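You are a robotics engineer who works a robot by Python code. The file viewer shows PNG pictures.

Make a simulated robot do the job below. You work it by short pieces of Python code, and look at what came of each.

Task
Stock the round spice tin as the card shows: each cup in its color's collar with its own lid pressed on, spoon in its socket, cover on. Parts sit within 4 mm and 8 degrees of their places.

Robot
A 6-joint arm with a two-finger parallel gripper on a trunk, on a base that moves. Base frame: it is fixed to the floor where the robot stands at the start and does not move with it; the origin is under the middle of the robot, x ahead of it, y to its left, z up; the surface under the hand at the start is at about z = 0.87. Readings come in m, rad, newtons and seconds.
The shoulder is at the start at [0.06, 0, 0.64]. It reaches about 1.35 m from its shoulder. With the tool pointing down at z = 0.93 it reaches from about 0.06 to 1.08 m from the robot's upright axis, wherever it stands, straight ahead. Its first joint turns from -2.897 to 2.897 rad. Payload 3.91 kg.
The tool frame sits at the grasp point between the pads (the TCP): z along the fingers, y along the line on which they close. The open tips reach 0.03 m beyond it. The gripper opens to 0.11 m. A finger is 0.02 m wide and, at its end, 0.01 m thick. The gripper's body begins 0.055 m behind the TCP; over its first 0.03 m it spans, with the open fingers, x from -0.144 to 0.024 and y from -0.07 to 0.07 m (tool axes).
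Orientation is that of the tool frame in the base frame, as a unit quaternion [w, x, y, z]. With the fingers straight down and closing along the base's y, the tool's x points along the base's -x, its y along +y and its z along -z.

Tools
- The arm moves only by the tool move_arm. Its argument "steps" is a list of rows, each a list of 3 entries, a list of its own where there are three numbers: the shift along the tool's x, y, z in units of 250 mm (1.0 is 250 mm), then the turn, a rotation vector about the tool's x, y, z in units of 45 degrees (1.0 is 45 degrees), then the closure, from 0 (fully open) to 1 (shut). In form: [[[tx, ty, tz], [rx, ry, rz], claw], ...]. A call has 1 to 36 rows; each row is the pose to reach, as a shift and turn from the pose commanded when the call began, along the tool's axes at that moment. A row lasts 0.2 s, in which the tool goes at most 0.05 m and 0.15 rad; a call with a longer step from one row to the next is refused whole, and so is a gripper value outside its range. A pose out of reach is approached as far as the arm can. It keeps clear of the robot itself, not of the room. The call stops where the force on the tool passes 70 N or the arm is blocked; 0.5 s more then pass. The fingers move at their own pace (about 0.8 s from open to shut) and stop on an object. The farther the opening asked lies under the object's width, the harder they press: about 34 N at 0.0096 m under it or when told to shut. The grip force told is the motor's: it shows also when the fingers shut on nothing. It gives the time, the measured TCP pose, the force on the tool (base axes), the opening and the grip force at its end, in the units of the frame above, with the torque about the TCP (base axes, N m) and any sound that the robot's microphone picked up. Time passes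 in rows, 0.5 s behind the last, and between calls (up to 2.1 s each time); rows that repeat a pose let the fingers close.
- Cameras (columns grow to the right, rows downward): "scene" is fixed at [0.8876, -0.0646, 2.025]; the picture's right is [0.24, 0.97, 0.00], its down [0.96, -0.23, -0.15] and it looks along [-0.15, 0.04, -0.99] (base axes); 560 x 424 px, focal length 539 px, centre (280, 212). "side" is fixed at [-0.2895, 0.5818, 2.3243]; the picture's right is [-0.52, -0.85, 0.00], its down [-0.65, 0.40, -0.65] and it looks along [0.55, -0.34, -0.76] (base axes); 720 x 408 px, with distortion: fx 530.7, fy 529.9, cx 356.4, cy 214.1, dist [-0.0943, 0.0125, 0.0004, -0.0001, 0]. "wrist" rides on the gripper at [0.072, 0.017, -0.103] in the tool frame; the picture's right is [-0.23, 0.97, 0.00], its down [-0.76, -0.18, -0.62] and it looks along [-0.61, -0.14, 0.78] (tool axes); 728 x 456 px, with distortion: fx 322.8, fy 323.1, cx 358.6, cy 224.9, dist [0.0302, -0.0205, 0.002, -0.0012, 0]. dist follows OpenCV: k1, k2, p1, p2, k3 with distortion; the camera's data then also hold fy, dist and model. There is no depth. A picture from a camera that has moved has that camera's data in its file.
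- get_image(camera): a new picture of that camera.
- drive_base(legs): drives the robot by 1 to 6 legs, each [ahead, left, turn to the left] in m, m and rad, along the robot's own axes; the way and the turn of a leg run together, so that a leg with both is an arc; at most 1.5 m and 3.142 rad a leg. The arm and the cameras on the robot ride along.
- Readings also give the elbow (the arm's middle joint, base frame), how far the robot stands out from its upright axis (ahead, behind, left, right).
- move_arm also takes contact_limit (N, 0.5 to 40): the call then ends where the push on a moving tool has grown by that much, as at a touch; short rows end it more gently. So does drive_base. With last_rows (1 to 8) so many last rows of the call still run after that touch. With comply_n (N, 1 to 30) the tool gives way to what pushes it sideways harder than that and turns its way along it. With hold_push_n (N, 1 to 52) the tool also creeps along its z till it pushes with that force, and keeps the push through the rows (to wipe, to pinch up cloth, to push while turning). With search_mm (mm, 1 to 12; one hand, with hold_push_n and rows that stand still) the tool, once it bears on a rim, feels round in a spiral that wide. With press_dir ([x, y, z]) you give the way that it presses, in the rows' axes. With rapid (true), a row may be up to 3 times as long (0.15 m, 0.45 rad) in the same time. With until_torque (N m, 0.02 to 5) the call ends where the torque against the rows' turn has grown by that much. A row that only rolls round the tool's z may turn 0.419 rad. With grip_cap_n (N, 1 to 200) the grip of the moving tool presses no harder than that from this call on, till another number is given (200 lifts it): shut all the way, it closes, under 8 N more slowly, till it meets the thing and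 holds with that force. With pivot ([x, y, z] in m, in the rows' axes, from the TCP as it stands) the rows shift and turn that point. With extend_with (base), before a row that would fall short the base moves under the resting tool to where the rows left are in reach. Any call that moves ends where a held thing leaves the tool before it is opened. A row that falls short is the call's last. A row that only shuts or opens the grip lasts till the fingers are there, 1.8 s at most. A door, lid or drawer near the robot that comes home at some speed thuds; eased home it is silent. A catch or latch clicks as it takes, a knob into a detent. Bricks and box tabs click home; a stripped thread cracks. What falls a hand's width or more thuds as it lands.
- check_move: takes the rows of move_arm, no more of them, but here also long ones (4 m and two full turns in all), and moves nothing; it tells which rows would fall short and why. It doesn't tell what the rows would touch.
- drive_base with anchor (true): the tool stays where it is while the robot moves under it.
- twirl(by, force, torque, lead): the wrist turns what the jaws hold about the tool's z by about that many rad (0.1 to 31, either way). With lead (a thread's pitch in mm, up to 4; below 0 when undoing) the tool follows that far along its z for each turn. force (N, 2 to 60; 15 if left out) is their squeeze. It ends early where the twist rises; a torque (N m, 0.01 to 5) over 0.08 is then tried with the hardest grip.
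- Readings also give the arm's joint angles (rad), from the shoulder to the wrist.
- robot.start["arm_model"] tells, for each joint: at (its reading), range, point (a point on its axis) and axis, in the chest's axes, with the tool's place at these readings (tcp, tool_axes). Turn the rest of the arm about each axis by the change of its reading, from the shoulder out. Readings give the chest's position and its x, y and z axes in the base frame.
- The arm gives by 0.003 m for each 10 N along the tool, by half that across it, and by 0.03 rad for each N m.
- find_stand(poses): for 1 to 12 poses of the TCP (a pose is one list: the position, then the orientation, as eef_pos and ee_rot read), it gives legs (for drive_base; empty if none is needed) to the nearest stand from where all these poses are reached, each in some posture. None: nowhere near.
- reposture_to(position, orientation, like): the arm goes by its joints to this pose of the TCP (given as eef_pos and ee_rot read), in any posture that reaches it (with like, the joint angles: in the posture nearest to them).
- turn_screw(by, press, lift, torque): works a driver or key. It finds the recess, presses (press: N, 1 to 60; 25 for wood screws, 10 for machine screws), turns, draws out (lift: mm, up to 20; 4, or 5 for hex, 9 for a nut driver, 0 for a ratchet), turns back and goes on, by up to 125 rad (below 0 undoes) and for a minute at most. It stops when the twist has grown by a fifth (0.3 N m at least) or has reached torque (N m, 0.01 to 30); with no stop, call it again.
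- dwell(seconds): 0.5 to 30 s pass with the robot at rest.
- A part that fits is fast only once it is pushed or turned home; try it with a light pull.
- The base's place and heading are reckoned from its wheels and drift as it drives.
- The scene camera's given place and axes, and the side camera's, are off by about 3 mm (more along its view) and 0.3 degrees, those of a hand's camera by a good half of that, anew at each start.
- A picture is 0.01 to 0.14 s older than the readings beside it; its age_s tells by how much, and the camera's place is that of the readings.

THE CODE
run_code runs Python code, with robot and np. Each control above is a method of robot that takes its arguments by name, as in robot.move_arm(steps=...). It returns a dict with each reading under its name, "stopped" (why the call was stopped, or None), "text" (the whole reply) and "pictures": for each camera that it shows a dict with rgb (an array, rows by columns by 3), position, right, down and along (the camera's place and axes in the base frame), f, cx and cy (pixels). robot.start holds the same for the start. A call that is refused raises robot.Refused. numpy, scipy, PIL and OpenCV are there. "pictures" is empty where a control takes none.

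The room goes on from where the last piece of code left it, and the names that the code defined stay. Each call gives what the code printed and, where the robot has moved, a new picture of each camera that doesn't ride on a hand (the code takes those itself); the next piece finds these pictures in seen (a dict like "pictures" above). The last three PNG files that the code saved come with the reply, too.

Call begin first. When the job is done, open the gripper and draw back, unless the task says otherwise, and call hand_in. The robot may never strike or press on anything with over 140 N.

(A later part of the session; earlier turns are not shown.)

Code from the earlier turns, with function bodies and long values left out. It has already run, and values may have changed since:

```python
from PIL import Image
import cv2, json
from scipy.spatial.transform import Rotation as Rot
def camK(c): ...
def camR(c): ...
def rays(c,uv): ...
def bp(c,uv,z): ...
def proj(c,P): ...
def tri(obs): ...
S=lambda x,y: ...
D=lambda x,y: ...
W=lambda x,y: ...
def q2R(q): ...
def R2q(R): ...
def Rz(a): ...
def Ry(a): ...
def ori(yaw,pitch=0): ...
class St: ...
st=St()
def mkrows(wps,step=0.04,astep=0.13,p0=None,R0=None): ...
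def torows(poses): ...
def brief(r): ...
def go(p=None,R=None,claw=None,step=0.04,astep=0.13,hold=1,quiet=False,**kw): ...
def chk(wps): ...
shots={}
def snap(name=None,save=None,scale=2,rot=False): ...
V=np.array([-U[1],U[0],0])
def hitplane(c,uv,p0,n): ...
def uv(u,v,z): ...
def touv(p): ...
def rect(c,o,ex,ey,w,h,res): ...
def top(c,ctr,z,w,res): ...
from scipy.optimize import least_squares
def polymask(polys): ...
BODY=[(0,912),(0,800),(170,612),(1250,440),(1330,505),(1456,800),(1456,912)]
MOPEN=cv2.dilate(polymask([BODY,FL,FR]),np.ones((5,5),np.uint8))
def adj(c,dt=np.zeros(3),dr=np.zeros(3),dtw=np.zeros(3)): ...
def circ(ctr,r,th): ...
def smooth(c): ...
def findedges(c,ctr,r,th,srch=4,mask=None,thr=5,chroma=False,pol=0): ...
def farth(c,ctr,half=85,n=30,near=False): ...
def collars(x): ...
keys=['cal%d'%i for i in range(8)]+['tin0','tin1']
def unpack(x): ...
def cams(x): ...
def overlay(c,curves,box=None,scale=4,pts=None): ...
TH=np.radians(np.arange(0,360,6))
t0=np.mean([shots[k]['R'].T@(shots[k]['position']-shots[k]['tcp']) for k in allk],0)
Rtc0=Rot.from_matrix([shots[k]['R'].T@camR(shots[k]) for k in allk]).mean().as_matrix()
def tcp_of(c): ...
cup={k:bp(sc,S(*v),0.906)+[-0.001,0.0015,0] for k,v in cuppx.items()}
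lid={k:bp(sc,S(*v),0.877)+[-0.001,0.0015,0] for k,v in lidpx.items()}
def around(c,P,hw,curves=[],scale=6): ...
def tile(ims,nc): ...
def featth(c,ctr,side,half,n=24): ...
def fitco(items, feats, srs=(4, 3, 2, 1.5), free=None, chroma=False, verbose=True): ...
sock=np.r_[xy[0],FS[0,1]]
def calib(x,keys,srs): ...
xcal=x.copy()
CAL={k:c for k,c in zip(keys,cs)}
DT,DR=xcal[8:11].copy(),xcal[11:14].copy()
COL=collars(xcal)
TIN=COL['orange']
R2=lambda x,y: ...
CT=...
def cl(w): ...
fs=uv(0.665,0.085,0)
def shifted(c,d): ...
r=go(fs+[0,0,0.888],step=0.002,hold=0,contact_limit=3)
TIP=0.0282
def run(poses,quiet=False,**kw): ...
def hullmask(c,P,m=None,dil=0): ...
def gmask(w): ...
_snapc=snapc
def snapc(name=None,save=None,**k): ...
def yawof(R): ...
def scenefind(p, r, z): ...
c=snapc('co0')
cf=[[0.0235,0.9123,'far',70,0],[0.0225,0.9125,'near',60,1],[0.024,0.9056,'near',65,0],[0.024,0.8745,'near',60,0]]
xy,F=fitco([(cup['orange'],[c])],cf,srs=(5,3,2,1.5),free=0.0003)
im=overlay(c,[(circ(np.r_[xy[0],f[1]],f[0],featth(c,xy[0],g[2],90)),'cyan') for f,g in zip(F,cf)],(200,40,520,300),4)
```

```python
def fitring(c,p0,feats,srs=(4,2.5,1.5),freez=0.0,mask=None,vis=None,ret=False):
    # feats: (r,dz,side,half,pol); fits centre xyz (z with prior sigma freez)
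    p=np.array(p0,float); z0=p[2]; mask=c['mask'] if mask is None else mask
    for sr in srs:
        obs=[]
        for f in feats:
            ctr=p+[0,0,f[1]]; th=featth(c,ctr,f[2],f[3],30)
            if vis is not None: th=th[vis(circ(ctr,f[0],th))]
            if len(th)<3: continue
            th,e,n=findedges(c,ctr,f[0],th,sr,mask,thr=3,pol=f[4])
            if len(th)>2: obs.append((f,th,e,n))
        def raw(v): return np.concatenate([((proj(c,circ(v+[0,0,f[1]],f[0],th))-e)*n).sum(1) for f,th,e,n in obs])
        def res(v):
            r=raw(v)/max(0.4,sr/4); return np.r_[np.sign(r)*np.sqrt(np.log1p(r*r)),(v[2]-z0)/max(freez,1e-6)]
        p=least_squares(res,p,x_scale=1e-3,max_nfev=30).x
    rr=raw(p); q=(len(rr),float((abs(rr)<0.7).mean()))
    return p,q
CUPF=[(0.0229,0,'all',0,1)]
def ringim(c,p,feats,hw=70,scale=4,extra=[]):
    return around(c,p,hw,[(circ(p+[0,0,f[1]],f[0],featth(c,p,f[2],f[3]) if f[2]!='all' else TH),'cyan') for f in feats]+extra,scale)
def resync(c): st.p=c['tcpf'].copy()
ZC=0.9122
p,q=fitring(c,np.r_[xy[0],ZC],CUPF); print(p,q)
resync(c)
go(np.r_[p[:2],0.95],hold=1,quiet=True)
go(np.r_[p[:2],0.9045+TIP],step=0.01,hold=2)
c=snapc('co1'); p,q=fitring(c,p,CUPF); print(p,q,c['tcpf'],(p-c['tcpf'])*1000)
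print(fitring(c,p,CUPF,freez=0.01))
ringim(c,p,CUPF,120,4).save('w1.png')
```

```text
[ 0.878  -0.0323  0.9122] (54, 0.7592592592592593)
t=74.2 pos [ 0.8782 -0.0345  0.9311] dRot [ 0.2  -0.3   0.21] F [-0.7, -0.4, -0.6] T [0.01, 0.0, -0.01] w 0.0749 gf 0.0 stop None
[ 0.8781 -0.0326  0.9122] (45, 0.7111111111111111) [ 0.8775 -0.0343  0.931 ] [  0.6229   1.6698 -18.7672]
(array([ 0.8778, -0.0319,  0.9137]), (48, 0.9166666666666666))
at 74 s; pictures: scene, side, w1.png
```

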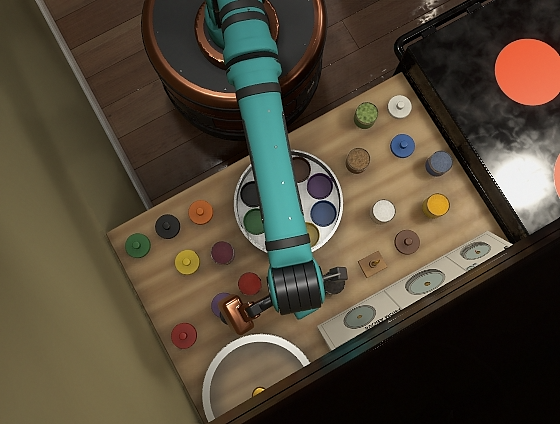

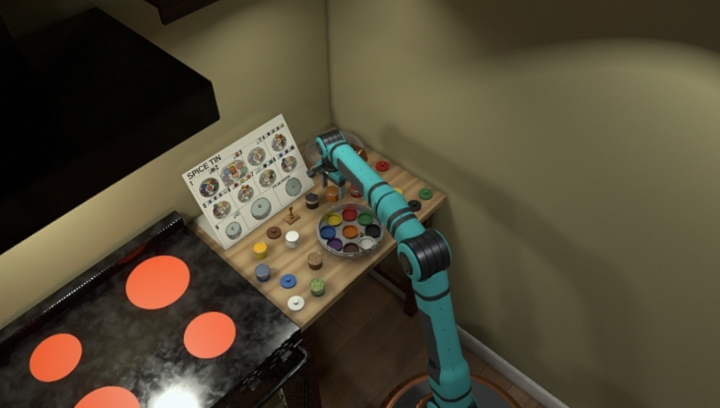

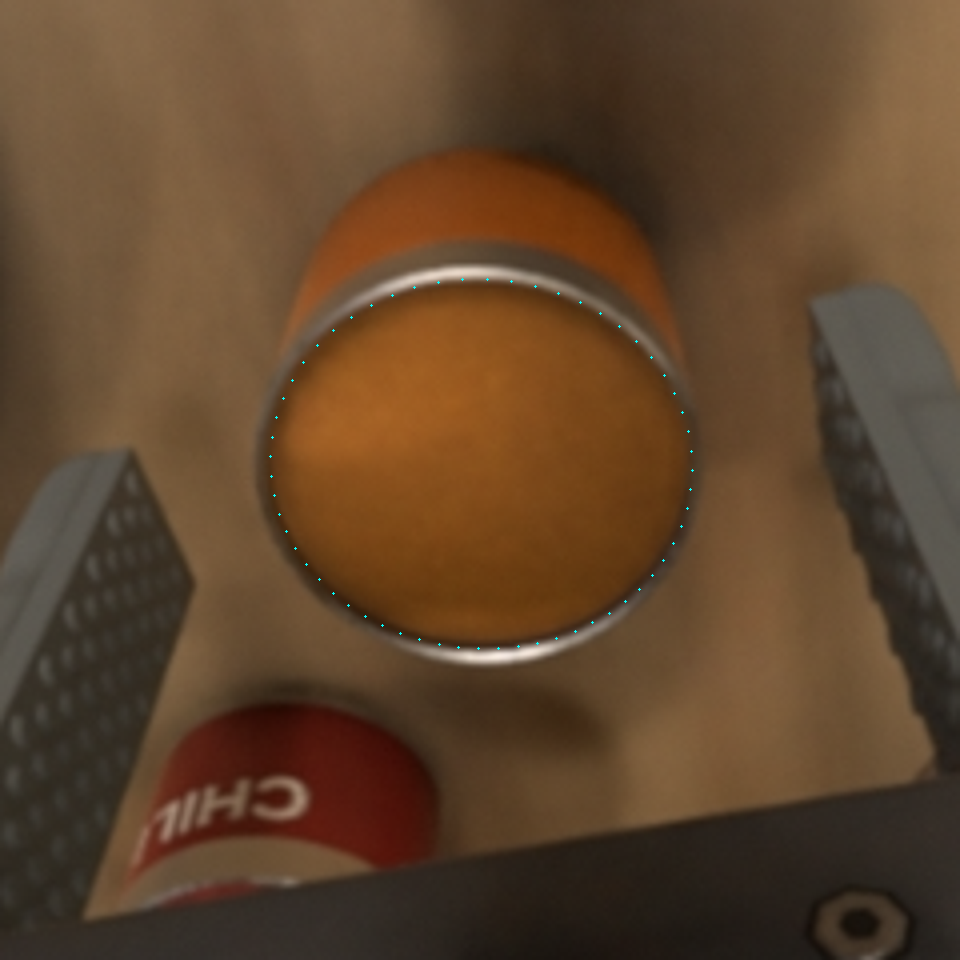

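```python
CUPF=[(0.0231,0,'all',0,1)]
for i in range(4):
    e=np.r_[p[:2],0.9045+TIP]-c['tcpf']
    go(st.p+e,hold=1,quiet=True)
    c=snapc(); p,q=fitring(c,p,CUPF); print('moved',e*1000,'now',c['tcpf'],p,q,'err',(np.r_[p[:2],0.9045+TIP]-c['tcpf'])*1000)
    if np.abs(np.r_[p[:2],0.9045+TIP]-c['tcpf']).max()<0.0005: break
```

```text
moved [0.6229 1.6698 1.7327] now [ 0.8782 -0.0322  0.9325] [ 0.8783 -0.0314  0.9122] (45, 0.9111111111111111) err [0.1113 0.8501 0.1828]
moved [0.1113 0.8501 0.1828] now [ 0.8782 -0.0321  0.9325] [ 0.8783 -0.0315  0.9122] (44, 0.9318181818181818) err [0.0389 0.6714 0.2354]
moved [0.0389 0.6714 0.2354] now [ 0.8779 -0.0306  0.933 ] [ 0.8777 -0.0309  0.9122] (45, 0.8444444444444444) err [-0.206  -0.2958 -0.2739]
at 76 s; pictures: scene, side
```

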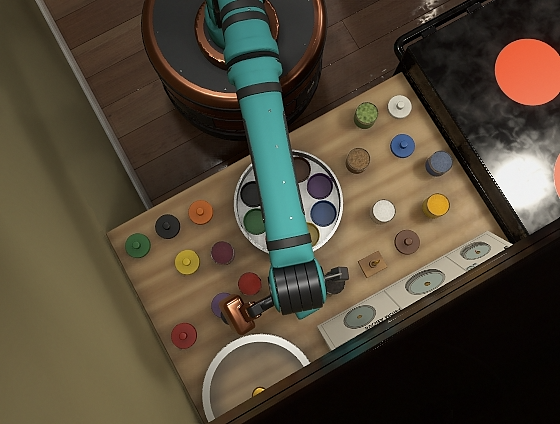

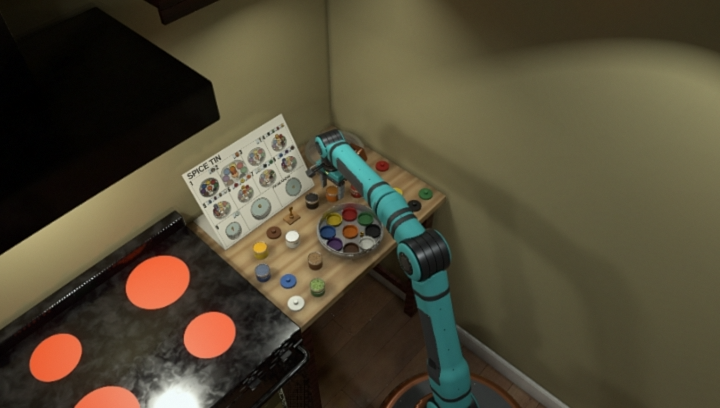

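```python
def intool(c,p): return c['Rf'].T@(p-tcp_of(c)[0])
print('before',intool(c,p)*1000)
go(claw=cl(0.054),hold=1,quiet=True)
r=go(claw=1,hold=4,grip_cap_n=20)
c=snapc(); p1,q=fitring(c,p,CUPF); print('shut',intool(c,p1)*1000,q)
r=go(st.p+[0,0,0.015],step=0.008,hold=3)
c=snapc('co2'); tp=tcp_of(c)[0]; p2,q=fitring(c,tp+c['Rf']@np.array([0,0,0.0203]),CUPF); print('lifted',intool(c,p2)*1000,q)
LAB=[(0.024,-0.0066,'near',65,0),(0.024,-0.0378,'near',60,0)]
ringim(c,p2,CUPF+LAB,120,4).save('w1.png')
print(r['text'])
```

```text
before [-0.2829 -0.3335 20.7724]
t=78.1 pos [ 0.8781 -0.0307  0.9327] dRot [ 0.09 -0.07  0.21] F [0.2, 0.1, 0.1] T [-0.02, 0.02, 0.0] w 0.0478 gf 18.1 stop None
shut [-0.6248  0.0671 20.7585] (38, 1.0)
t=79.2 pos [ 0.8777 -0.0325  0.9488] dRot [ 0.09 -0.07  0.21] F [-1.0, 0.2, -0.8] T [-0.02, -0.01, 0.03] w 0.0478 gf 18.2 stop None
lifted [-0.3655  0.0733 20.2983] (39, 0.9743589743589743)
time_s: 79.2
eef_pos: [0.8777, -0.0325, 0.9488]
ee_rot: [0.0, 0.607, 0.794, 0.001]
force: [-1.0, 0.2, -0.8]
mean force: [0.11, -0.26, -0.91]
wrist_torque: [-0.02, -0.01, 0.03]
grip_width: 0.0478
grip_force: 18.2
joint angles: [0.042, 0.38, 0.0, 1.302, 0.003, 1.456, 1.264]
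elbow: [0.3229, -0.0117, 1.1722]
joints allow a turn about the tool's z of: [1.745, -4.189]
robot x, y, heading: [-0.0002, 0.0012, -0.003]
stands out: [0.942, 0.305, 0.305, 0.305]
chest position: [0.0625, -0.0003, 0.6397]
chest axes: [[1.0, 0.0, -0.0049], [0.0, 1.0, 0.0002], [0.0049, -0.0002, 1.0]]
at 79 s; pictures: scene, side, w1.png
```

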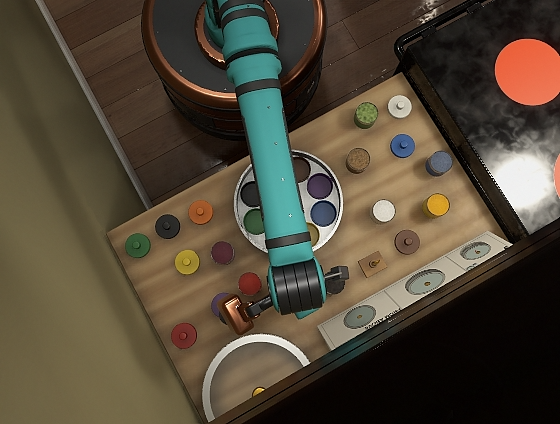

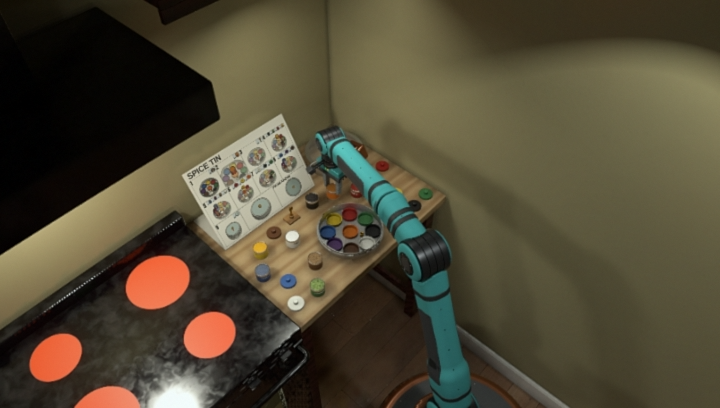

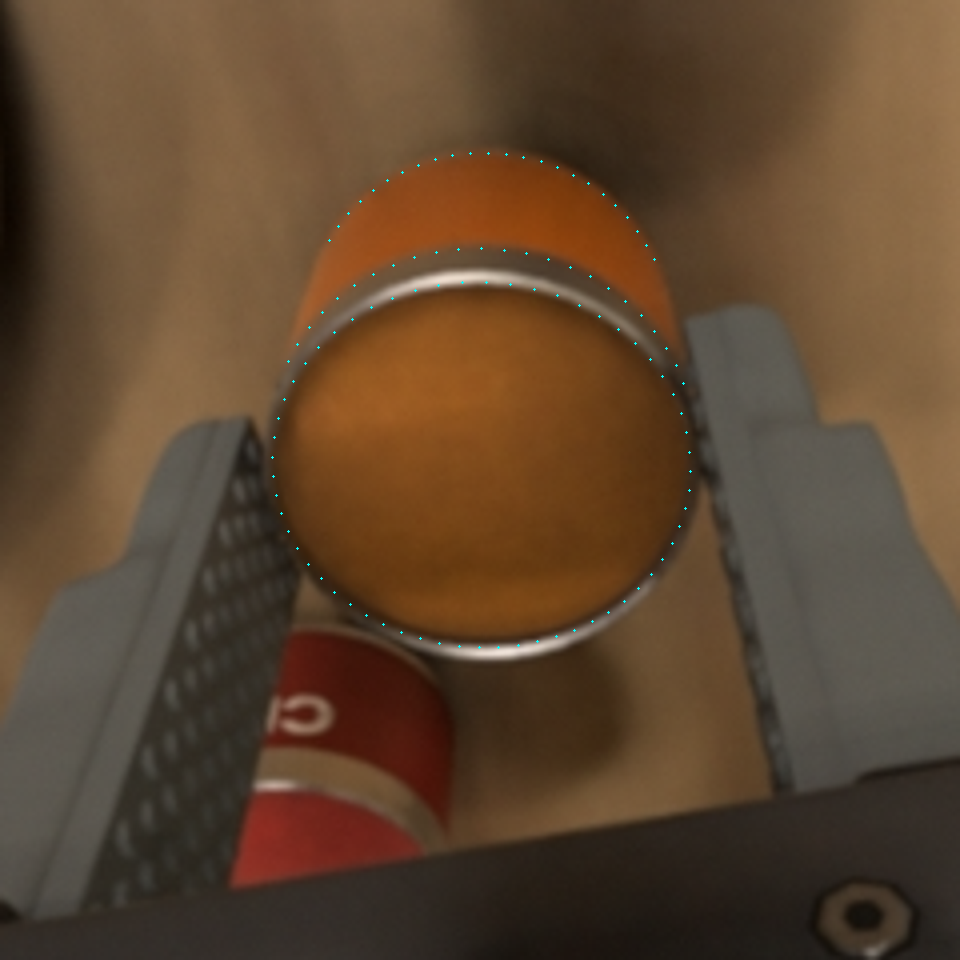

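```python
def mkvis(c,cyls):
    cp=np.array(c['position'])
    def vis(P,skip=None):
        P=np.asarray(P); t=np.linspace(0.004,0.6,150)
        X=P[:,None,:]+(cp-P)[:,None,:]*t[None,:,None]; ok=np.ones(len(P),bool)
        for k,(ctr,r,z0,z1) in cyls.items():
            if k==skip: continue
            ok&=~(((X[...,0]-ctr[0])**2+(X[...,1]-ctr[1])**2<r*r)&(X[...,2]>z0)&(X[...,2]<z1)).any(1)
        return ok
    return vis
tinp=np.array([xcal[0],xcal[1],0.0,xcal[4]])   # x,y,dz,angle
placed={}; lidded=set(); spoon_in=False
ZCOL=xcal[2]; ZFL=xcal[7]; ZSEAT=ZC+0.0047
sockl=Rz(-np.degrees(xcal[4]))@(sock-TIN); print(sockl, np.hypot(*sockl[:2]),np.degrees(np.arctan2(sockl[1],sockl[0])))
def colof(t): return collars([t[0],t[1],ZCOL+t[2],xcal[3],t[3]])
def sockof(t): return Rz(np.degrees(t[3]))@sockl+np.r_[t[:2],ZCOL+t[2]]
def occl(t,held=None):
    C=colof(t); cy={}
    for k in C:
        if k in lidded: cy[k]=(C[k],0.029,0.875,0.923); cy[k+'_k']=(C[k],0.011,0.92,0.935)
        elif k in placed: cy[k]=(C[k],0.027,0.875,0.92)
        else: cy[k]=(C[k],0.029,0.875,0.889)
    cy['sock']=(sockof(t),0.011 if spoon_in else 0.008,0.875,0.94 if spoon_in else 0.895)
    if held is not None: cy['held']=held
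    return cy
RIMF=[]
def tinfeats(c,t,held):
    C=colof(t); vis=mkvis(c,occl(t,held)); out=[]
    for nm,ctr in C.items():
        th=farth(c,ctr,85,30)
        if nm not in placed:
            out.append((nm,xcal[5],0,th[vis(circ(ctr,xcal[5],th),nm)],0))
            if nm!='white':
                th=farth(c,ctr,60,15); out.append((nm,xcal[6],ZFL-ZCOL,th[vis(circ(ctr+[0,0,ZFL-ZCOL],xcal[6],th),nm)],-1))
    for r_,z_,side,half,pol in RIMF:
        ctr=np.r_[t[:2],z_+t[2]]; th=np.radians(np.arange(0,360,2.)) if side=='all' else farth(c,ctr,half,80,near=side=='near')
        out.append(('orange',r_,z_-ZCOL,th[vis(circ(ctr,r_,th))],pol))
    return out
def fittin(c,held=None,srs=(5,3,2,1.5),sz=0.0005,show=None,t0_=None):
    t=(tinp if t0_ is None else t0_).copy(); tp=t.copy()
    for sr in srs:
        C=colof(t); obs=[]
        for nm,r_,dz,th,pol in tinfeats(c,t,held):
            if len(th)<3: continue
            th,e,n=findedges(c,C[nm]+[0,0,dz],r_,th,sr,c['mask'],thr=5,pol=pol)
            if len(th)>2: obs.append((nm,r_,dz,th,e,n))
        E=np.vstack([o[4] for o in obs]); N=np.vstack([o[5] for o in obs])
        def pts(v): C=colof(v); return np.vstack([circ(C[nm]+[0,0,dz],r_,th) for nm,r_,dz,th,e,n in obs])
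        def raw(v): return ((proj(c,pts(v))-E)*N).sum(1)
        def res(v):
            r=raw(v)/max(0.4,sr/4); return np.r_[np.sign(r)*np.sqrt(np.log1p(r*r))*0.7,v[2]/sz,(v[3]-tp[3])/0.01]
        t=least_squares(res,t,x_scale=1e-3,max_nfev=30).x
    rr=raw(t); c['tinpts']=pts(t)
    if show: overlay(c,[(pts(t),'cyan')],(90,0,650,300),2,None).save(show)
    return t,(len(rr),round(float((abs(rr)<0.7).mean()),2))
# rim features from the calibration views
cs_=[CAL[k] for k in keys]
xy,FT=fitco([(TIN,cs_)],[[0.1122,0.907,'far',50,0],[0.1165,0.8985,'near',110,0]],srs=(2,1.5,1.5),free=0.002)
go(np.r_[st.p[:2],1.01],step=0.025,quiet=True)
go(np.r_[TIN[:2],1.01],ori(-30),step=0.03,quiet=True)
go(np.r_[TIN[:2],0.965],step=0.02,hold=2)
c=snapc('po0')
def heldcup(c,zt=0.0205):
    tp=tcp_of(c)[0]; return fitring(c,tp+c['Rf']@np.array([0,0,zt]),CUPF)
ph,q=heldcup(c); print(intool(c,ph)*1000,q)
t,q=fittin(c,(ph,0.026,ph[2]-0.043,ph[2]+0.002),show='w1.png'); print(t,q,tinp,(colof(t)['orange']-ph)*1000)
```

```text
[-0.0399 -0.0164  0.0081] 0.0431562332960225 -157.71094886189704
fit n 286 med 0.14 inl 0.96 xy [[0.7001, 0.0004]] F [[0.1109, 0.9066], [0.1167, 0.8991]]
t=83.5 pos [ 0.6982 -0.0033  0.9633] dRot [-0.03 -0.11  0.09] F [0.3, 0.1, -0.3] T [0.03, 0.0, -0.02] w 0.0478 gf 18.0 stop None
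[-0.4676  0.0737 20.4999] (36, 0.7777777777777778)
[ 0.6992 -0.0008  0.0006  0.2749] (175, 0.73) [0.7001 0.0004 0.     0.2767] [  0.2042   2.3795 -54.0213]
at 84 s; pictures: scene, side, w1.png
```

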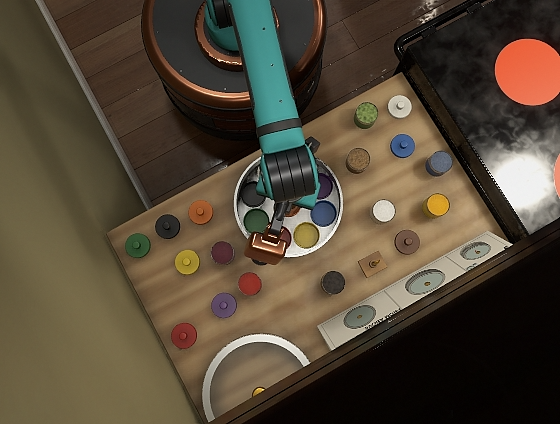

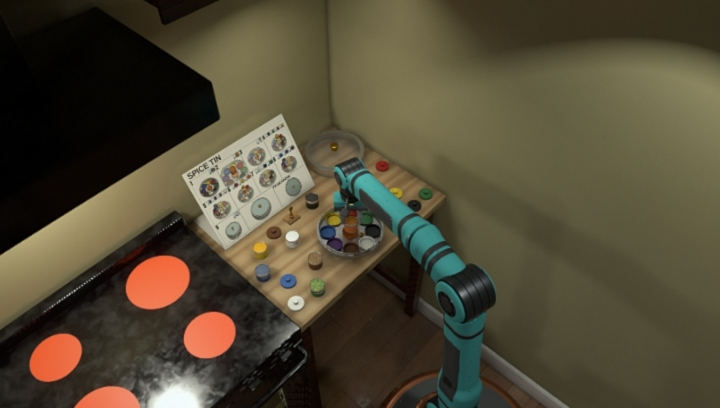

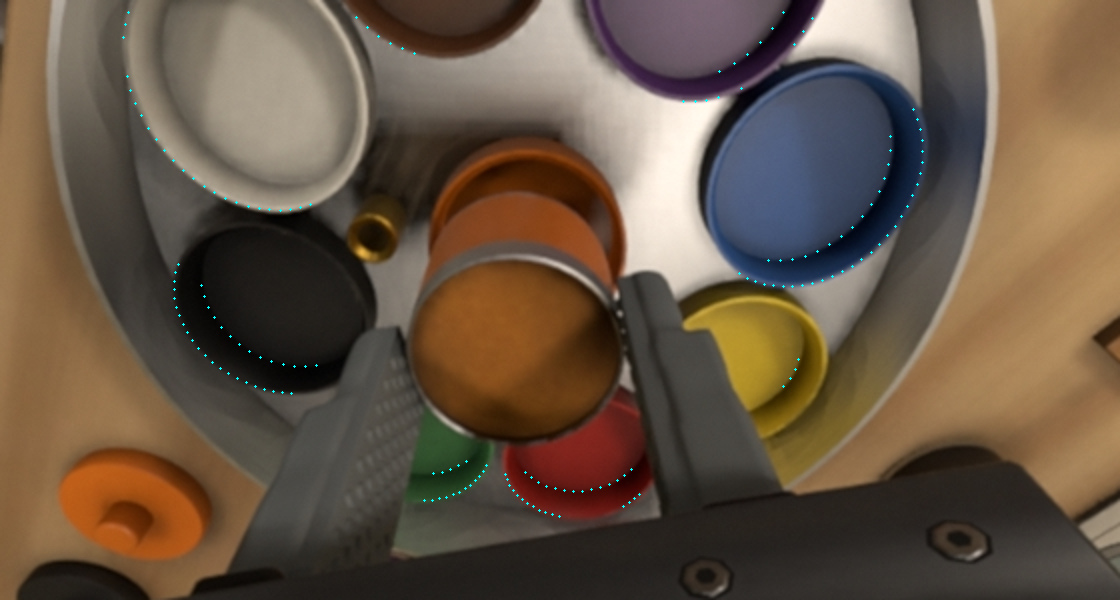

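```python
RIMF=[(0.1109,0.9066,'far',70,0),(0.1167,0.8991,'near',110,0)]
HC=0.0412
def aligncup(nm,zgap,n=5,tol=0.00035,show='w1.png'):
    for i in range(n):
        c=snapc('last'); ph,q=heldcup(c)
        t,qt=fittin(c,(ph,0.026,ph[2]-0.043,ph[2]+0.002),show=show)
        e=colof(t)[nm]+[0,0,HC+zgap]-ph
        print('  align',nm,'err mm',np.round(e*1000,2),'held',np.round(intool(c,ph)*1000,2),q,'tin',t,qt)
        if qt[1]<0.45 or q[1]<0.5 or np.abs(e[:2]).max()>0.008: raise RuntimeError('poor fit')
        if np.linalg.norm(e[:2])<tol and abs(e[2])<0.0015: return c,e
        if abs(e[2])<0.001: e[2]=min(e[2],0)
        go(st.p+e*[0.85,0.85,1],step=0.01,hold=1,quiet=True)
    return c,e
c,e=aligncup('orange',0.003)
```

```text
align orange err mm [ 0.28  2.53 -9.84] held [-0.47  0.07 20.5 ] (36, 0.7777777777777778) tin [ 0.6993 -0.0006  0.0006  0.2752] (219, 0.67)
  align orange err mm [-0.5   0.19 -0.69] held [-0.45  0.03 20.5 ] (33, 0.8181818181818182) tin [0.6989 0.0004 0.0014 0.2748] (204, 0.66)
  align orange err mm [-0.49  0.29 -0.64] held [-0.46  0.04 20.5 ] (33, 0.8181818181818182) tin [0.6989 0.0004 0.0014 0.2746] (205, 0.69)
  align orange err mm [0.85 1.   0.13] held [-0.43  0.01 20.5 ] (32, 0.84375) tin [0.6987 0.0007 0.0005 0.277 ] (209, 0.7)
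  align orange err mm [ 0.42 -1.31  0.61] held [-0.45  0.05 20.5 ] (33, 0.8181818181818182) tin [ 0.6999 -0.0004  0.0008  0.277 ] (208, 0.65)
at 87 s; pictures: scene, side, w1.png
```

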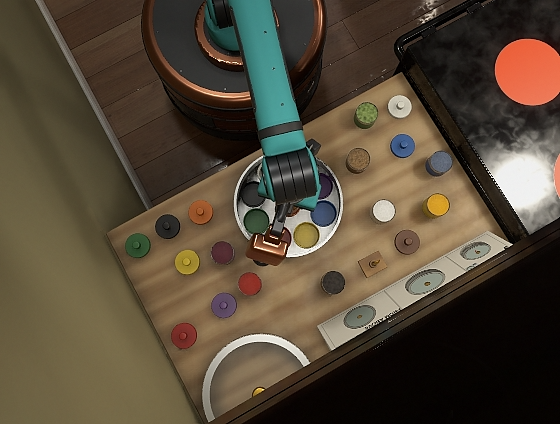

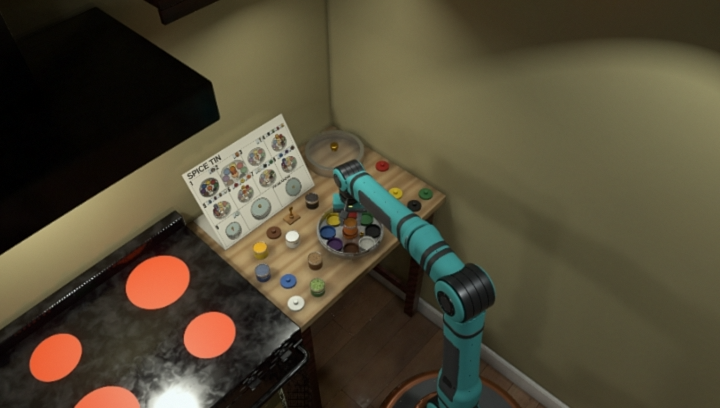

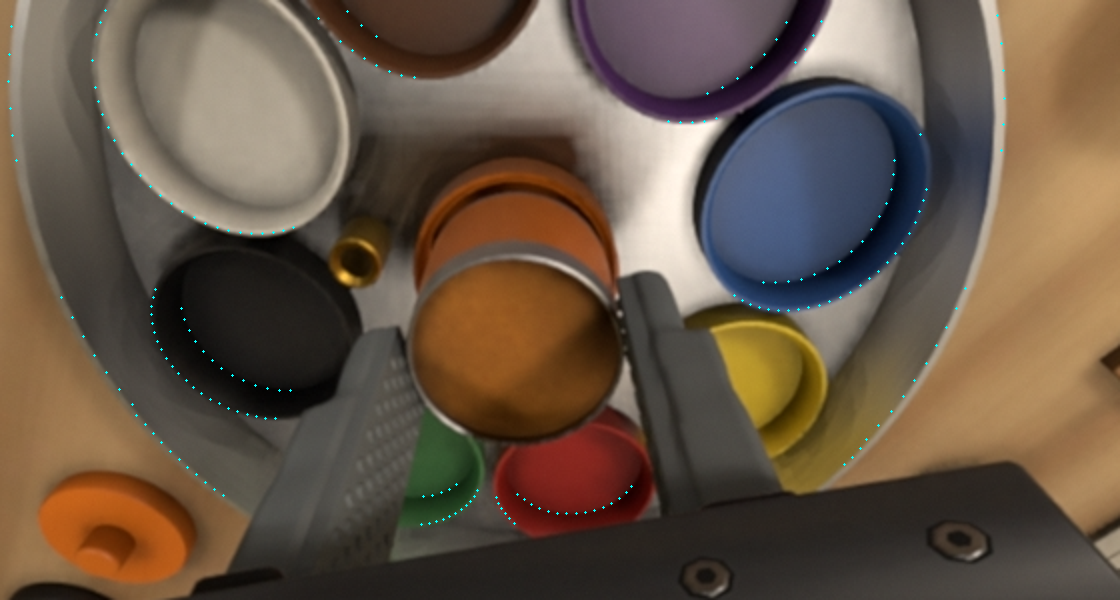

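```python
def bundle(views,m,srs=(2.5,2,1.5,1.5)):
    # m: cx,cy,ztop,Rr,a0,ro,ri,zfl,rrim,zrim,rled,zled
    x=np.r_[m,np.zeros(6),np.concatenate([v[2] for v in views])]
    def cams(x):
        pv=x[18:].reshape(-1,6); return [adj(v[0],x[12:15],x[15:18]+pv[i,3:],pv[i,:3]) for i,v in enumerate(views)]
    def cir(x,nm,k):
        C=collars(x[:5])[nm]
        return [(C,x[5]),(np.r_[C[:2],x[7]],x[6]),(np.r_[C[:2],x[9]],x[8]),(np.r_[C[:2],x[11]],x[10])][k]
    for sr in srs:
        cs=cams(x); obs=[]
        for i,c in enumerate(cs):
            t=np.array([x[0],x[1],0,x[4]]); cy=occl(t,views[i][1]); vis=mkvis(c,cy); mk=c.get('mask',MOPEN); oo=[]
            def rimvis(P):
                cp=c['position']; s=(0.908-P[:,2])/(cp[2]-P[:,2]); X=P+(cp-P)*s[:,None]; return np.hypot(X[:,0]-x[0],X[:,1]-x[1])<0.107
            for nm in COL:
                for k,half,n,pol in [(0,85,30,0),(1,60,15,-1)]+([(2,70,80,0),(3,110,80,0)] if nm=='orange' else []):
                    if k==1 and nm=='white': continue
                    ctr,r_=cir(x,nm,k); th=farth(c,ctr,half,n,near=k==3); P=circ(ctr,r_,th)
                    ok=vis(P,nm if k<2 else None)
                    if k<2: ok&=rimvis(P)
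                    th=th[ok]
                    if len(th)<3: continue
                    th,e,nn=findedges(c,ctr,r_,th,sr,mk,thr=5,pol=pol)
                    if len(th)>2: oo.append((nm,k,th,e,nn))
            obs.append(oo)
        def raw(x):
            cs=cams(x); cc={(nm,k):cir(x,nm,k) for nm in COL for k in range(4)}
            return [((proj(cs[i],np.vstack([circ(*cc[o[0],o[1]],o[2]) for o in oo]))-np.vstack([o[3] for o in oo]))*np.vstack([o[4] for o in oo])).sum(1) for i,oo in enumerate(obs)]
        def res(x):
            pv=x[18:].reshape(-1,6); r=np.concatenate(raw(x))/0.4; r=np.sign(r)*np.sqrt(np.log1p(r*r))*0.6
            return np.r_[r,x[12:15]/0.001,x[15:18]/0.003,(pv[:,:3]/0.0005).ravel(),(pv[:,3:]/0.001).ravel()]
        x=least_squares(res,x,x_scale=1e-3,max_nfev=12).x
        print(x[:12],x[12:15]*1000,np.degrees(x[15:18]))
    print([(len(r),float(round((abs(r)<0.7).mean(),2))) for r in raw(x)])
    print(np.c_[x[18:].reshape(-1,6)[:,:3]*1000,np.degrees(x[18:].reshape(-1,6)[:,3:])])
    return x,cams(x),obs,raw(x)
views=[(adj(shots[k],DT,DR),None,xcal[14:].reshape(-1,6)[i]) for i,k in enumerate(keys)]
for k in ['po0','last']:
    ph,q=heldcup(shots[k]); views.append((shots[k],(ph,0.026,ph[2]-0.043,ph[2]+0.002),np.zeros(6)))
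for k in ['tin2','f20','after']: views.append((shots[k],None,np.zeros(6)))
xb,cb,ob,rb=bundle(views,np.r_[xcal[:8],0.1109,0.9066,0.1167,0.8991],srs=(4,3,2,1.5,1.5))
i=11; j=0
for o in ob[i]:
    n=len(o[2]); print(o[0],o[1],n,np.round(rb[i][j:j+n:3],1)); j+=n
```

```text
[0.7001 0.0003 0.8876 0.0787 0.2752 0.0277 0.0251 0.8743 0.1094 0.9074 0.1165 0.8981] [0.3893 0.0322 1.3101] [ 0.1671 -0.0748  0.0391]
[0.7001 0.0003 0.8874 0.0788 0.2751 0.0277 0.0251 0.8741 0.1094 0.9071 0.1165 0.8979] [ 0.346  -0.0343  1.4782] [ 0.1787 -0.0704  0.0484]
[0.7    0.0003 0.8875 0.0787 0.2748 0.0276 0.0251 0.8742 0.1095 0.9071 0.1165 0.898 ] [ 0.3435 -0.0102  1.497 ] [ 0.1812 -0.0754  0.0644]
[0.7    0.0003 0.8878 0.0787 0.2745 0.0276 0.0251 0.8743 0.1095 0.9071 0.1165 0.8982] [0.3587 0.0966 1.5188] [ 0.1867 -0.0835  0.0728]
[0.7    0.0004 0.8878 0.0787 0.2744 0.0276 0.0251 0.8744 0.1095 0.9071 0.1164 0.8982] [0.3703 0.1427 1.5314] [ 0.1903 -0.0886  0.0782]
[(432, 0.78), (439, 0.76), (410, 0.87), (425, 0.84), (441, 0.81), (438, 0.86), (424, 0.84), (412, 0.84), (444, 0.78), (408, 0.85), (208, 0.76), (196, 0.78), (400, 0.82), (225, 0.79), (274, 0.77)]
[[-0.0454 -0.225   0.7898 -0.0226  0.0079  0.0266]
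 [-0.4701  0.8579 -0.4247 -0.0346  0.0173  0.0359]
 [ 0.6009 -0.3468 -0.0244  0.0376 -0.01   -0.0063]
 [ 0.1208 -0.8763  0.3202  0.0011 -0.0435 -0.0516]
 [ 0.2647  0.5133 -0.2292  0.0033  0.0416 -0.0371]
 [ 0.0897  0.4796 -0.484   0.0548 -0.0003  0.0565]
 [-0.3101  0.2906 -0.2099 -0.0097 -0.0585  0.0237]
 [-0.8563 -0.7228  0.4944 -0.0785  0.0662  0.0206]
 [-0.295  -0.219   0.7303 -0.0235 -0.0048 -0.017 ]
 [ 0.0969 -0.4308  1.1472  0.0013 -0.0307 -0.0077]
 [ 0.4257  0.5445 -0.5509 -0.0386  0.02    0.0061]
 [-0.154   0.3737 -0.5345 -0.0094 -0.0143  0.0211]
 [ 0.709  -0.337  -0.1326  0.033  -0.0253 -0.0197]
 [-0.0879  0.2497 -0.2599  0.0314 -0.001  -0.0382]
 [-0.0859 -0.1484 -0.631   0.0756  0.0256 -0.0042]]
orange 2 14 [0.1 0.  0.2 0.1 0.1]
orange 3 29 [-1.3 -0.6  0.2  1.2 -0.4  0.6  0.4 -1.2  0.2 -1.1]
yellow 0 8 [-0.6 -0.6 -1.1]
blue 0 20 [ 0.3  0.   0.1  0.3  0.8 -0.8 -1.1]
blue 1 15 [-0.1 -0.1 -0.1 -0.   0.3]
purple 0 8 [-1.3 -0.9 -0.4]
purple 1 7 [-0.2  0.1  0.1]
brown 0 7 [ 0.3 -1.2 -1.3]
white 0 22 [-0.4 -0.1  0.2 -0.1 -0.4 -0.5 -1.  -1.3]
black 0 21 [-0.4  0.3 -0.2 -0.1 -0.1 -0.1  0.1]
black 1 13 [0.4 0.5 0.3 0.3 0.1]
green 0 6 [0.9 1.3]
green 1 5 [-0.   0.2]
red 0 6 [-0.5  0.1]
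red 1 15 [ 0.6  0.1 -0.  -0.  -0. ]
at 87 s; pictures: none, as the robot has not moved
```

```python
Rd=Rot.from_rotvec(DR).as_matrix()
DT=DT+Rd@xb[12:15]; DR=Rot.from_matrix(Rd@Rot.from_rotvec(xb[15:18]).as_matrix()).as_rotvec()
Rtc=Rtc0@Rot.from_rotvec(DR).as_matrix(); ttc=t0+Rtc0@DT
CT.update(position=ttc,right=Rtc[:,0],down=Rtc[:,1],along=Rtc[:,2])
xcal[:8]=xb[:8]; ZCOL=xb[2]; ZFL=xb[7]; tinp=np.array([xb[0],xb[1],0,xb[4]]); TIN=colof(tinp)['orange']
RIMF=[(xb[8],xb[9],'far',70,0),(xb[10],xb[11],'near',110,0)]
CAL={k:c for k,c in zip(keys+['po0','lastp','tin2','f20','after'],cb)}
for k in ['co0','co1','sp1']: CAL[k]=adj(shots[k],xb[12:15],xb[15:18])
CAL['sp0']=adj(shots['sp0'],DT,DR)
print(ttc)
xy,F=fitco([(cup['orange'],[CAL[k] for k in ['co0','co1','cal1','tin0','sp0']]),(cup['brown'],[CAL[k] for k in ['cal3','cal7','tin1','f20','after','tin2']]),(cup['purple'],[CAL[k] for k in ['cal0','cal7']])],[[0.0231,0.9122,'all',0,1],[0.024,0.9056,'near',65,0]],srs=(2,1.5,1.5))
xy,FS=fitco([(sock,[CAL[k] for k in keys+['po0','lastp']])],[[0.0042,0.892,'all',60,1]],srs=(2,1.5,1.5))
sock=np.r_[xy[0],FS[0,1]]; sockl=Rz(-np.degrees(tinp[3]))@(sock-TIN); print(sockl,np.degrees(np.arctan2(sockl[1],sockl[0])))
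print(tri([(CT,W(946,246)),(shifted(CT,np.array([0,0.0451,0])),W(733,292))])[0],tri([(CT,W(452,356)),(shifted(CT,np.array([0,-0.0451,0])),W(638,315))])[0])
```

```text
[ 0.07    0.0211 -0.1032]
fit n 916 med 0.35 inl 0.78 xy [[0.8781, -0.0324], [0.646, 0.1679], [0.7722, -0.1589]] F [[0.0228, 0.9125], [0.0236, 0.904]]
fit n 552 med 0.34 inl 0.77 xy [[0.6663, -0.0256]] F [[0.0043, 0.8907]]
[-0.0395 -0.0159  0.0029] -158.08557149439048
[0.0099 0.0563 0.0278] [ 0.0089 -0.0558  0.0287]
at 87 s; pictures: none, as the robot has not moved
```

```python
CUPF=[(0.0229,0,'all',0,1)]; ZC=0.9124
def approach(p,up=0.006,side=0.0015,quiet=True):
    p=np.array(p,float); tg=np.array([-p[1],p[0],0]); tg/=np.linalg.norm(tg)
    a=p+[0,0,up]+tg*side
    ps=mkrows([(a,st.R,st.claw)],0.02); ps+=[ps[-1]]
    ps+=[(p+(a-p)*f,st.R,st.claw) for f in (0.5,0.15,0,0)]
    return run(ps,quiet)
def aligncup(nm,zgap,n=6,tol=0.00035,show='w1.png',zt=0.0205):
    for i in range(n):
        c=snapc('last'); ph,q=heldcup(c,zt)
        t,qt=fittin(c,(ph,0.026,ph[2]-0.043,ph[2]+0.002),show=show)
        e=colof(t)[nm]+[0,0,HC+zgap]-ph
        print('  align',nm,'err mm',np.round(e*1000,2),'held',np.round(intool(c,ph)*1000,2),np.round(q,2),'tin',t,qt)
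        if qt[1]<0.45 or q[1]<0.4 or np.abs(e[:2]).max()>0.008: raise RuntimeError('poor fit')
        if i>0 and np.linalg.norm(e[:2])<tol and abs(e[2])<0.0015: return c,e
        if i<n-1: approach(st.p+e*([1,1,1] if i<2 else [0.7,0.7,0.5]))
    return c,e
c,e=aligncup('orange',0.003)
```

```text
align orange err mm [-0.92  0.71  0.06] held [-0.42  0.3  20.5 ] [33.    0.85] tin [0.6997 0.0004 0.0005 0.2769] (195, 0.8)
  align orange err mm [0.21 0.02 0.11] held [-0.44  0.31 20.5 ] [32.    0.94] tin [0.7008 0.0011 0.0002 0.2786] (194, 0.77)
at 88 s; pictures: scene, side, w1.png
```

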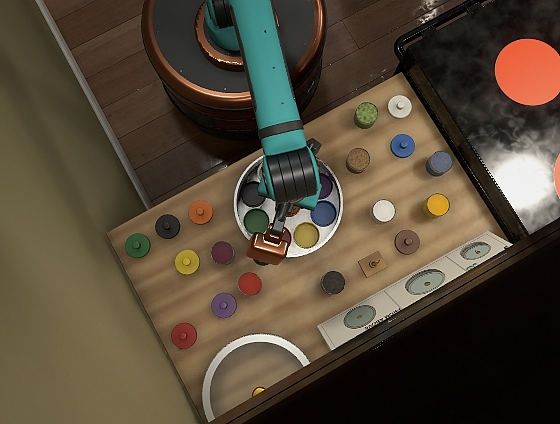

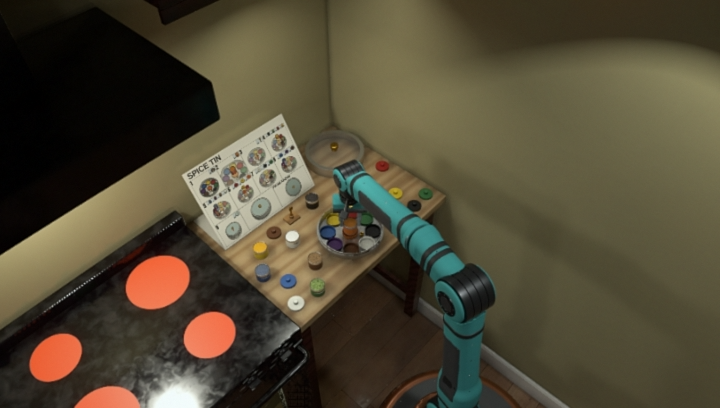

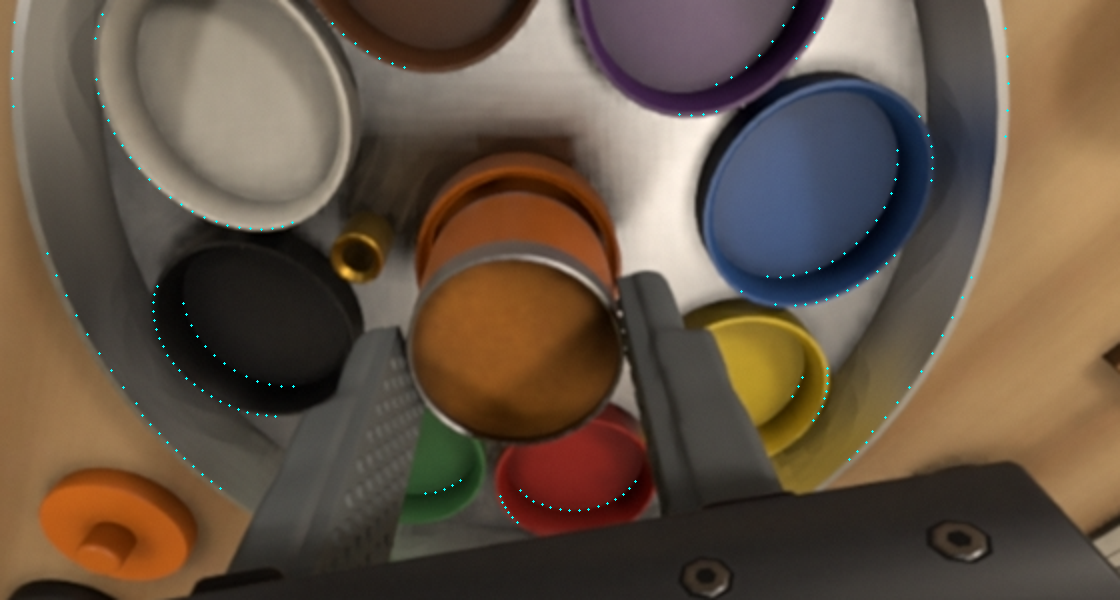

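```python
z0=st.p[2]
r=go(st.p-[0,0,0.021],step=0.0015,hold=0,contact_limit=3)
print('went',z0-st.p[2])
c=snapc('in'); ph,q=heldcup(c); t,qt=fittin(c,(ph,0.026,ph[2]-0.043,ph[2]+0.002),show='w1.png')
print(ph,(colof(t)['orange']-ph)*1000,intool(c,ph)*1000,q,t,qt,c['tcpf'])
r=robot.dwell(seconds=1); print(r['force'],r.get('mean force'))
```

```text
t=91.3 pos [0.6984 0.0002 0.9379] dRot [0.   0.   0.09] F [0.8, -0.8, 0.3] T [-0.02, -0.01, 0.0] w 0.0478 gf 17.9 stop stopped in row 13: the force on the tool changed by as much as was asked; the commanded pose now lies on the row's line, as far along as the tool got
went 0.01598886678574385
[0.6994 0.0004 0.9164] [  0.5182   0.2646 -27.7496] [-0.4425  0.2594 20.5014] (35, 0.9714285714285714) [0.6999 0.0007 0.0008 0.2793] (157, 0.79) [0.6988 0.0004 0.9369]
[0.0, -0.7, 0.9] [0.18, -0.22, 0.47]
at 92 s; pictures: scene, side, w1.png
```

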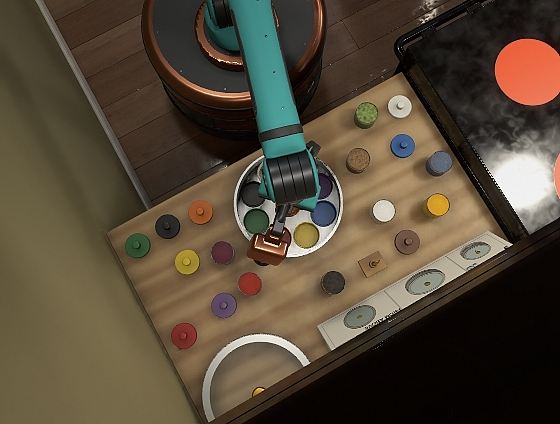

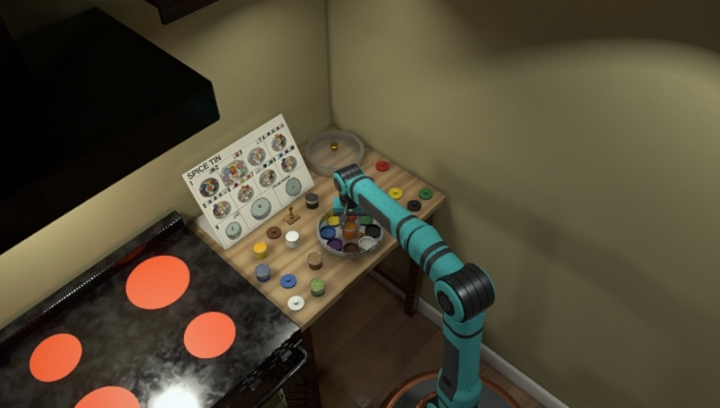

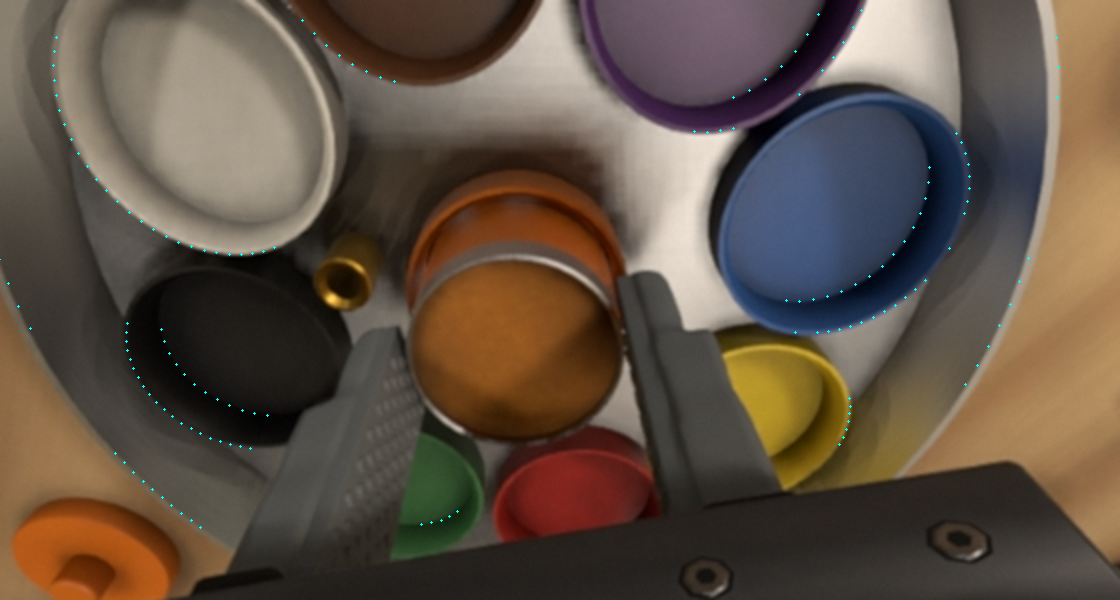

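```python
go(claw=cl(0.058),hold=3)
go(st.p+[0,0,0.03],step=0.012,hold=1,quiet=True)
placed['orange']=True
c=snapc('o_done'); pc,q=fitring(c,np.r_[TIN[:2],0.9164],CUPF,freez=0.002); t,qt=fittin(c); print(pc,q,(pc-colof(t)['orange'])*1000,qt)
resync(c)
SP=np.array([0.8679,0.1435,0.892])
go(np.r_[st.p[:2],1.03],quiet=True)
go(np.r_[SP[:2],1.03]+0.04*V,ori(-75),claw=cl(0.05),quiet=True)
go(np.r_[SP[:2],0.985]+0.04*V,hold=2)
c=snapc('sp2'); 
go(np.r_[SP[:2],0.975],hold=2)
c2=snapc('sp3')
tile([around(c,SP+[0,0,0.018],60,[],6),around(c2,SP+[0,0,0.018],60,[],6),around(CAL['sp1'],SP+[0,0,0.012],72,[],5),around(CAL['cal2'],SP+[0,0,0.018],60,[],6)],2).save('w1.png')
for cc,P,hw in [(c,SP+[0,0,0.018],60),(c2,SP+[0,0,0.018],60),(CAL['sp1'],SP+[0,0,0.012],72)]:
    q=proj(cc,P); print(int(q[0]-hw),int(q[1]-hw))
```

```text
t=93.2 pos [0.6984 0.0005 0.9377] dRot [0.   0.   0.09] F [0.5, -0.7, 0.4] T [0.02, -0.01, 0.0] w 0.0577 gf 0.0 stop None
[0.7    0.001  0.9154] (54, 0.7222222222222222) [-0.0104  0.6021 28.3546] (218, 0.74)
t=98.8 pos [0.8596 0.1831 0.9845] dRot [ 0.21  0.27 -0.05] F [-0.9, 0.0, -0.2] T [-0.01, 0.04, 0.02] w 0.0497 gf 0.1 stop None
t=99.7 pos [0.8699 0.1434 0.9742] dRot [0.3  0.2  0.11] F [-0.2, 0.8, -0.7] T [0.01, -0.03, -0.01] w 0.0497 gf 0.1 stop None
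301 130
286 78
268 25
at 100 s; pictures: scene, side, w1.png
```

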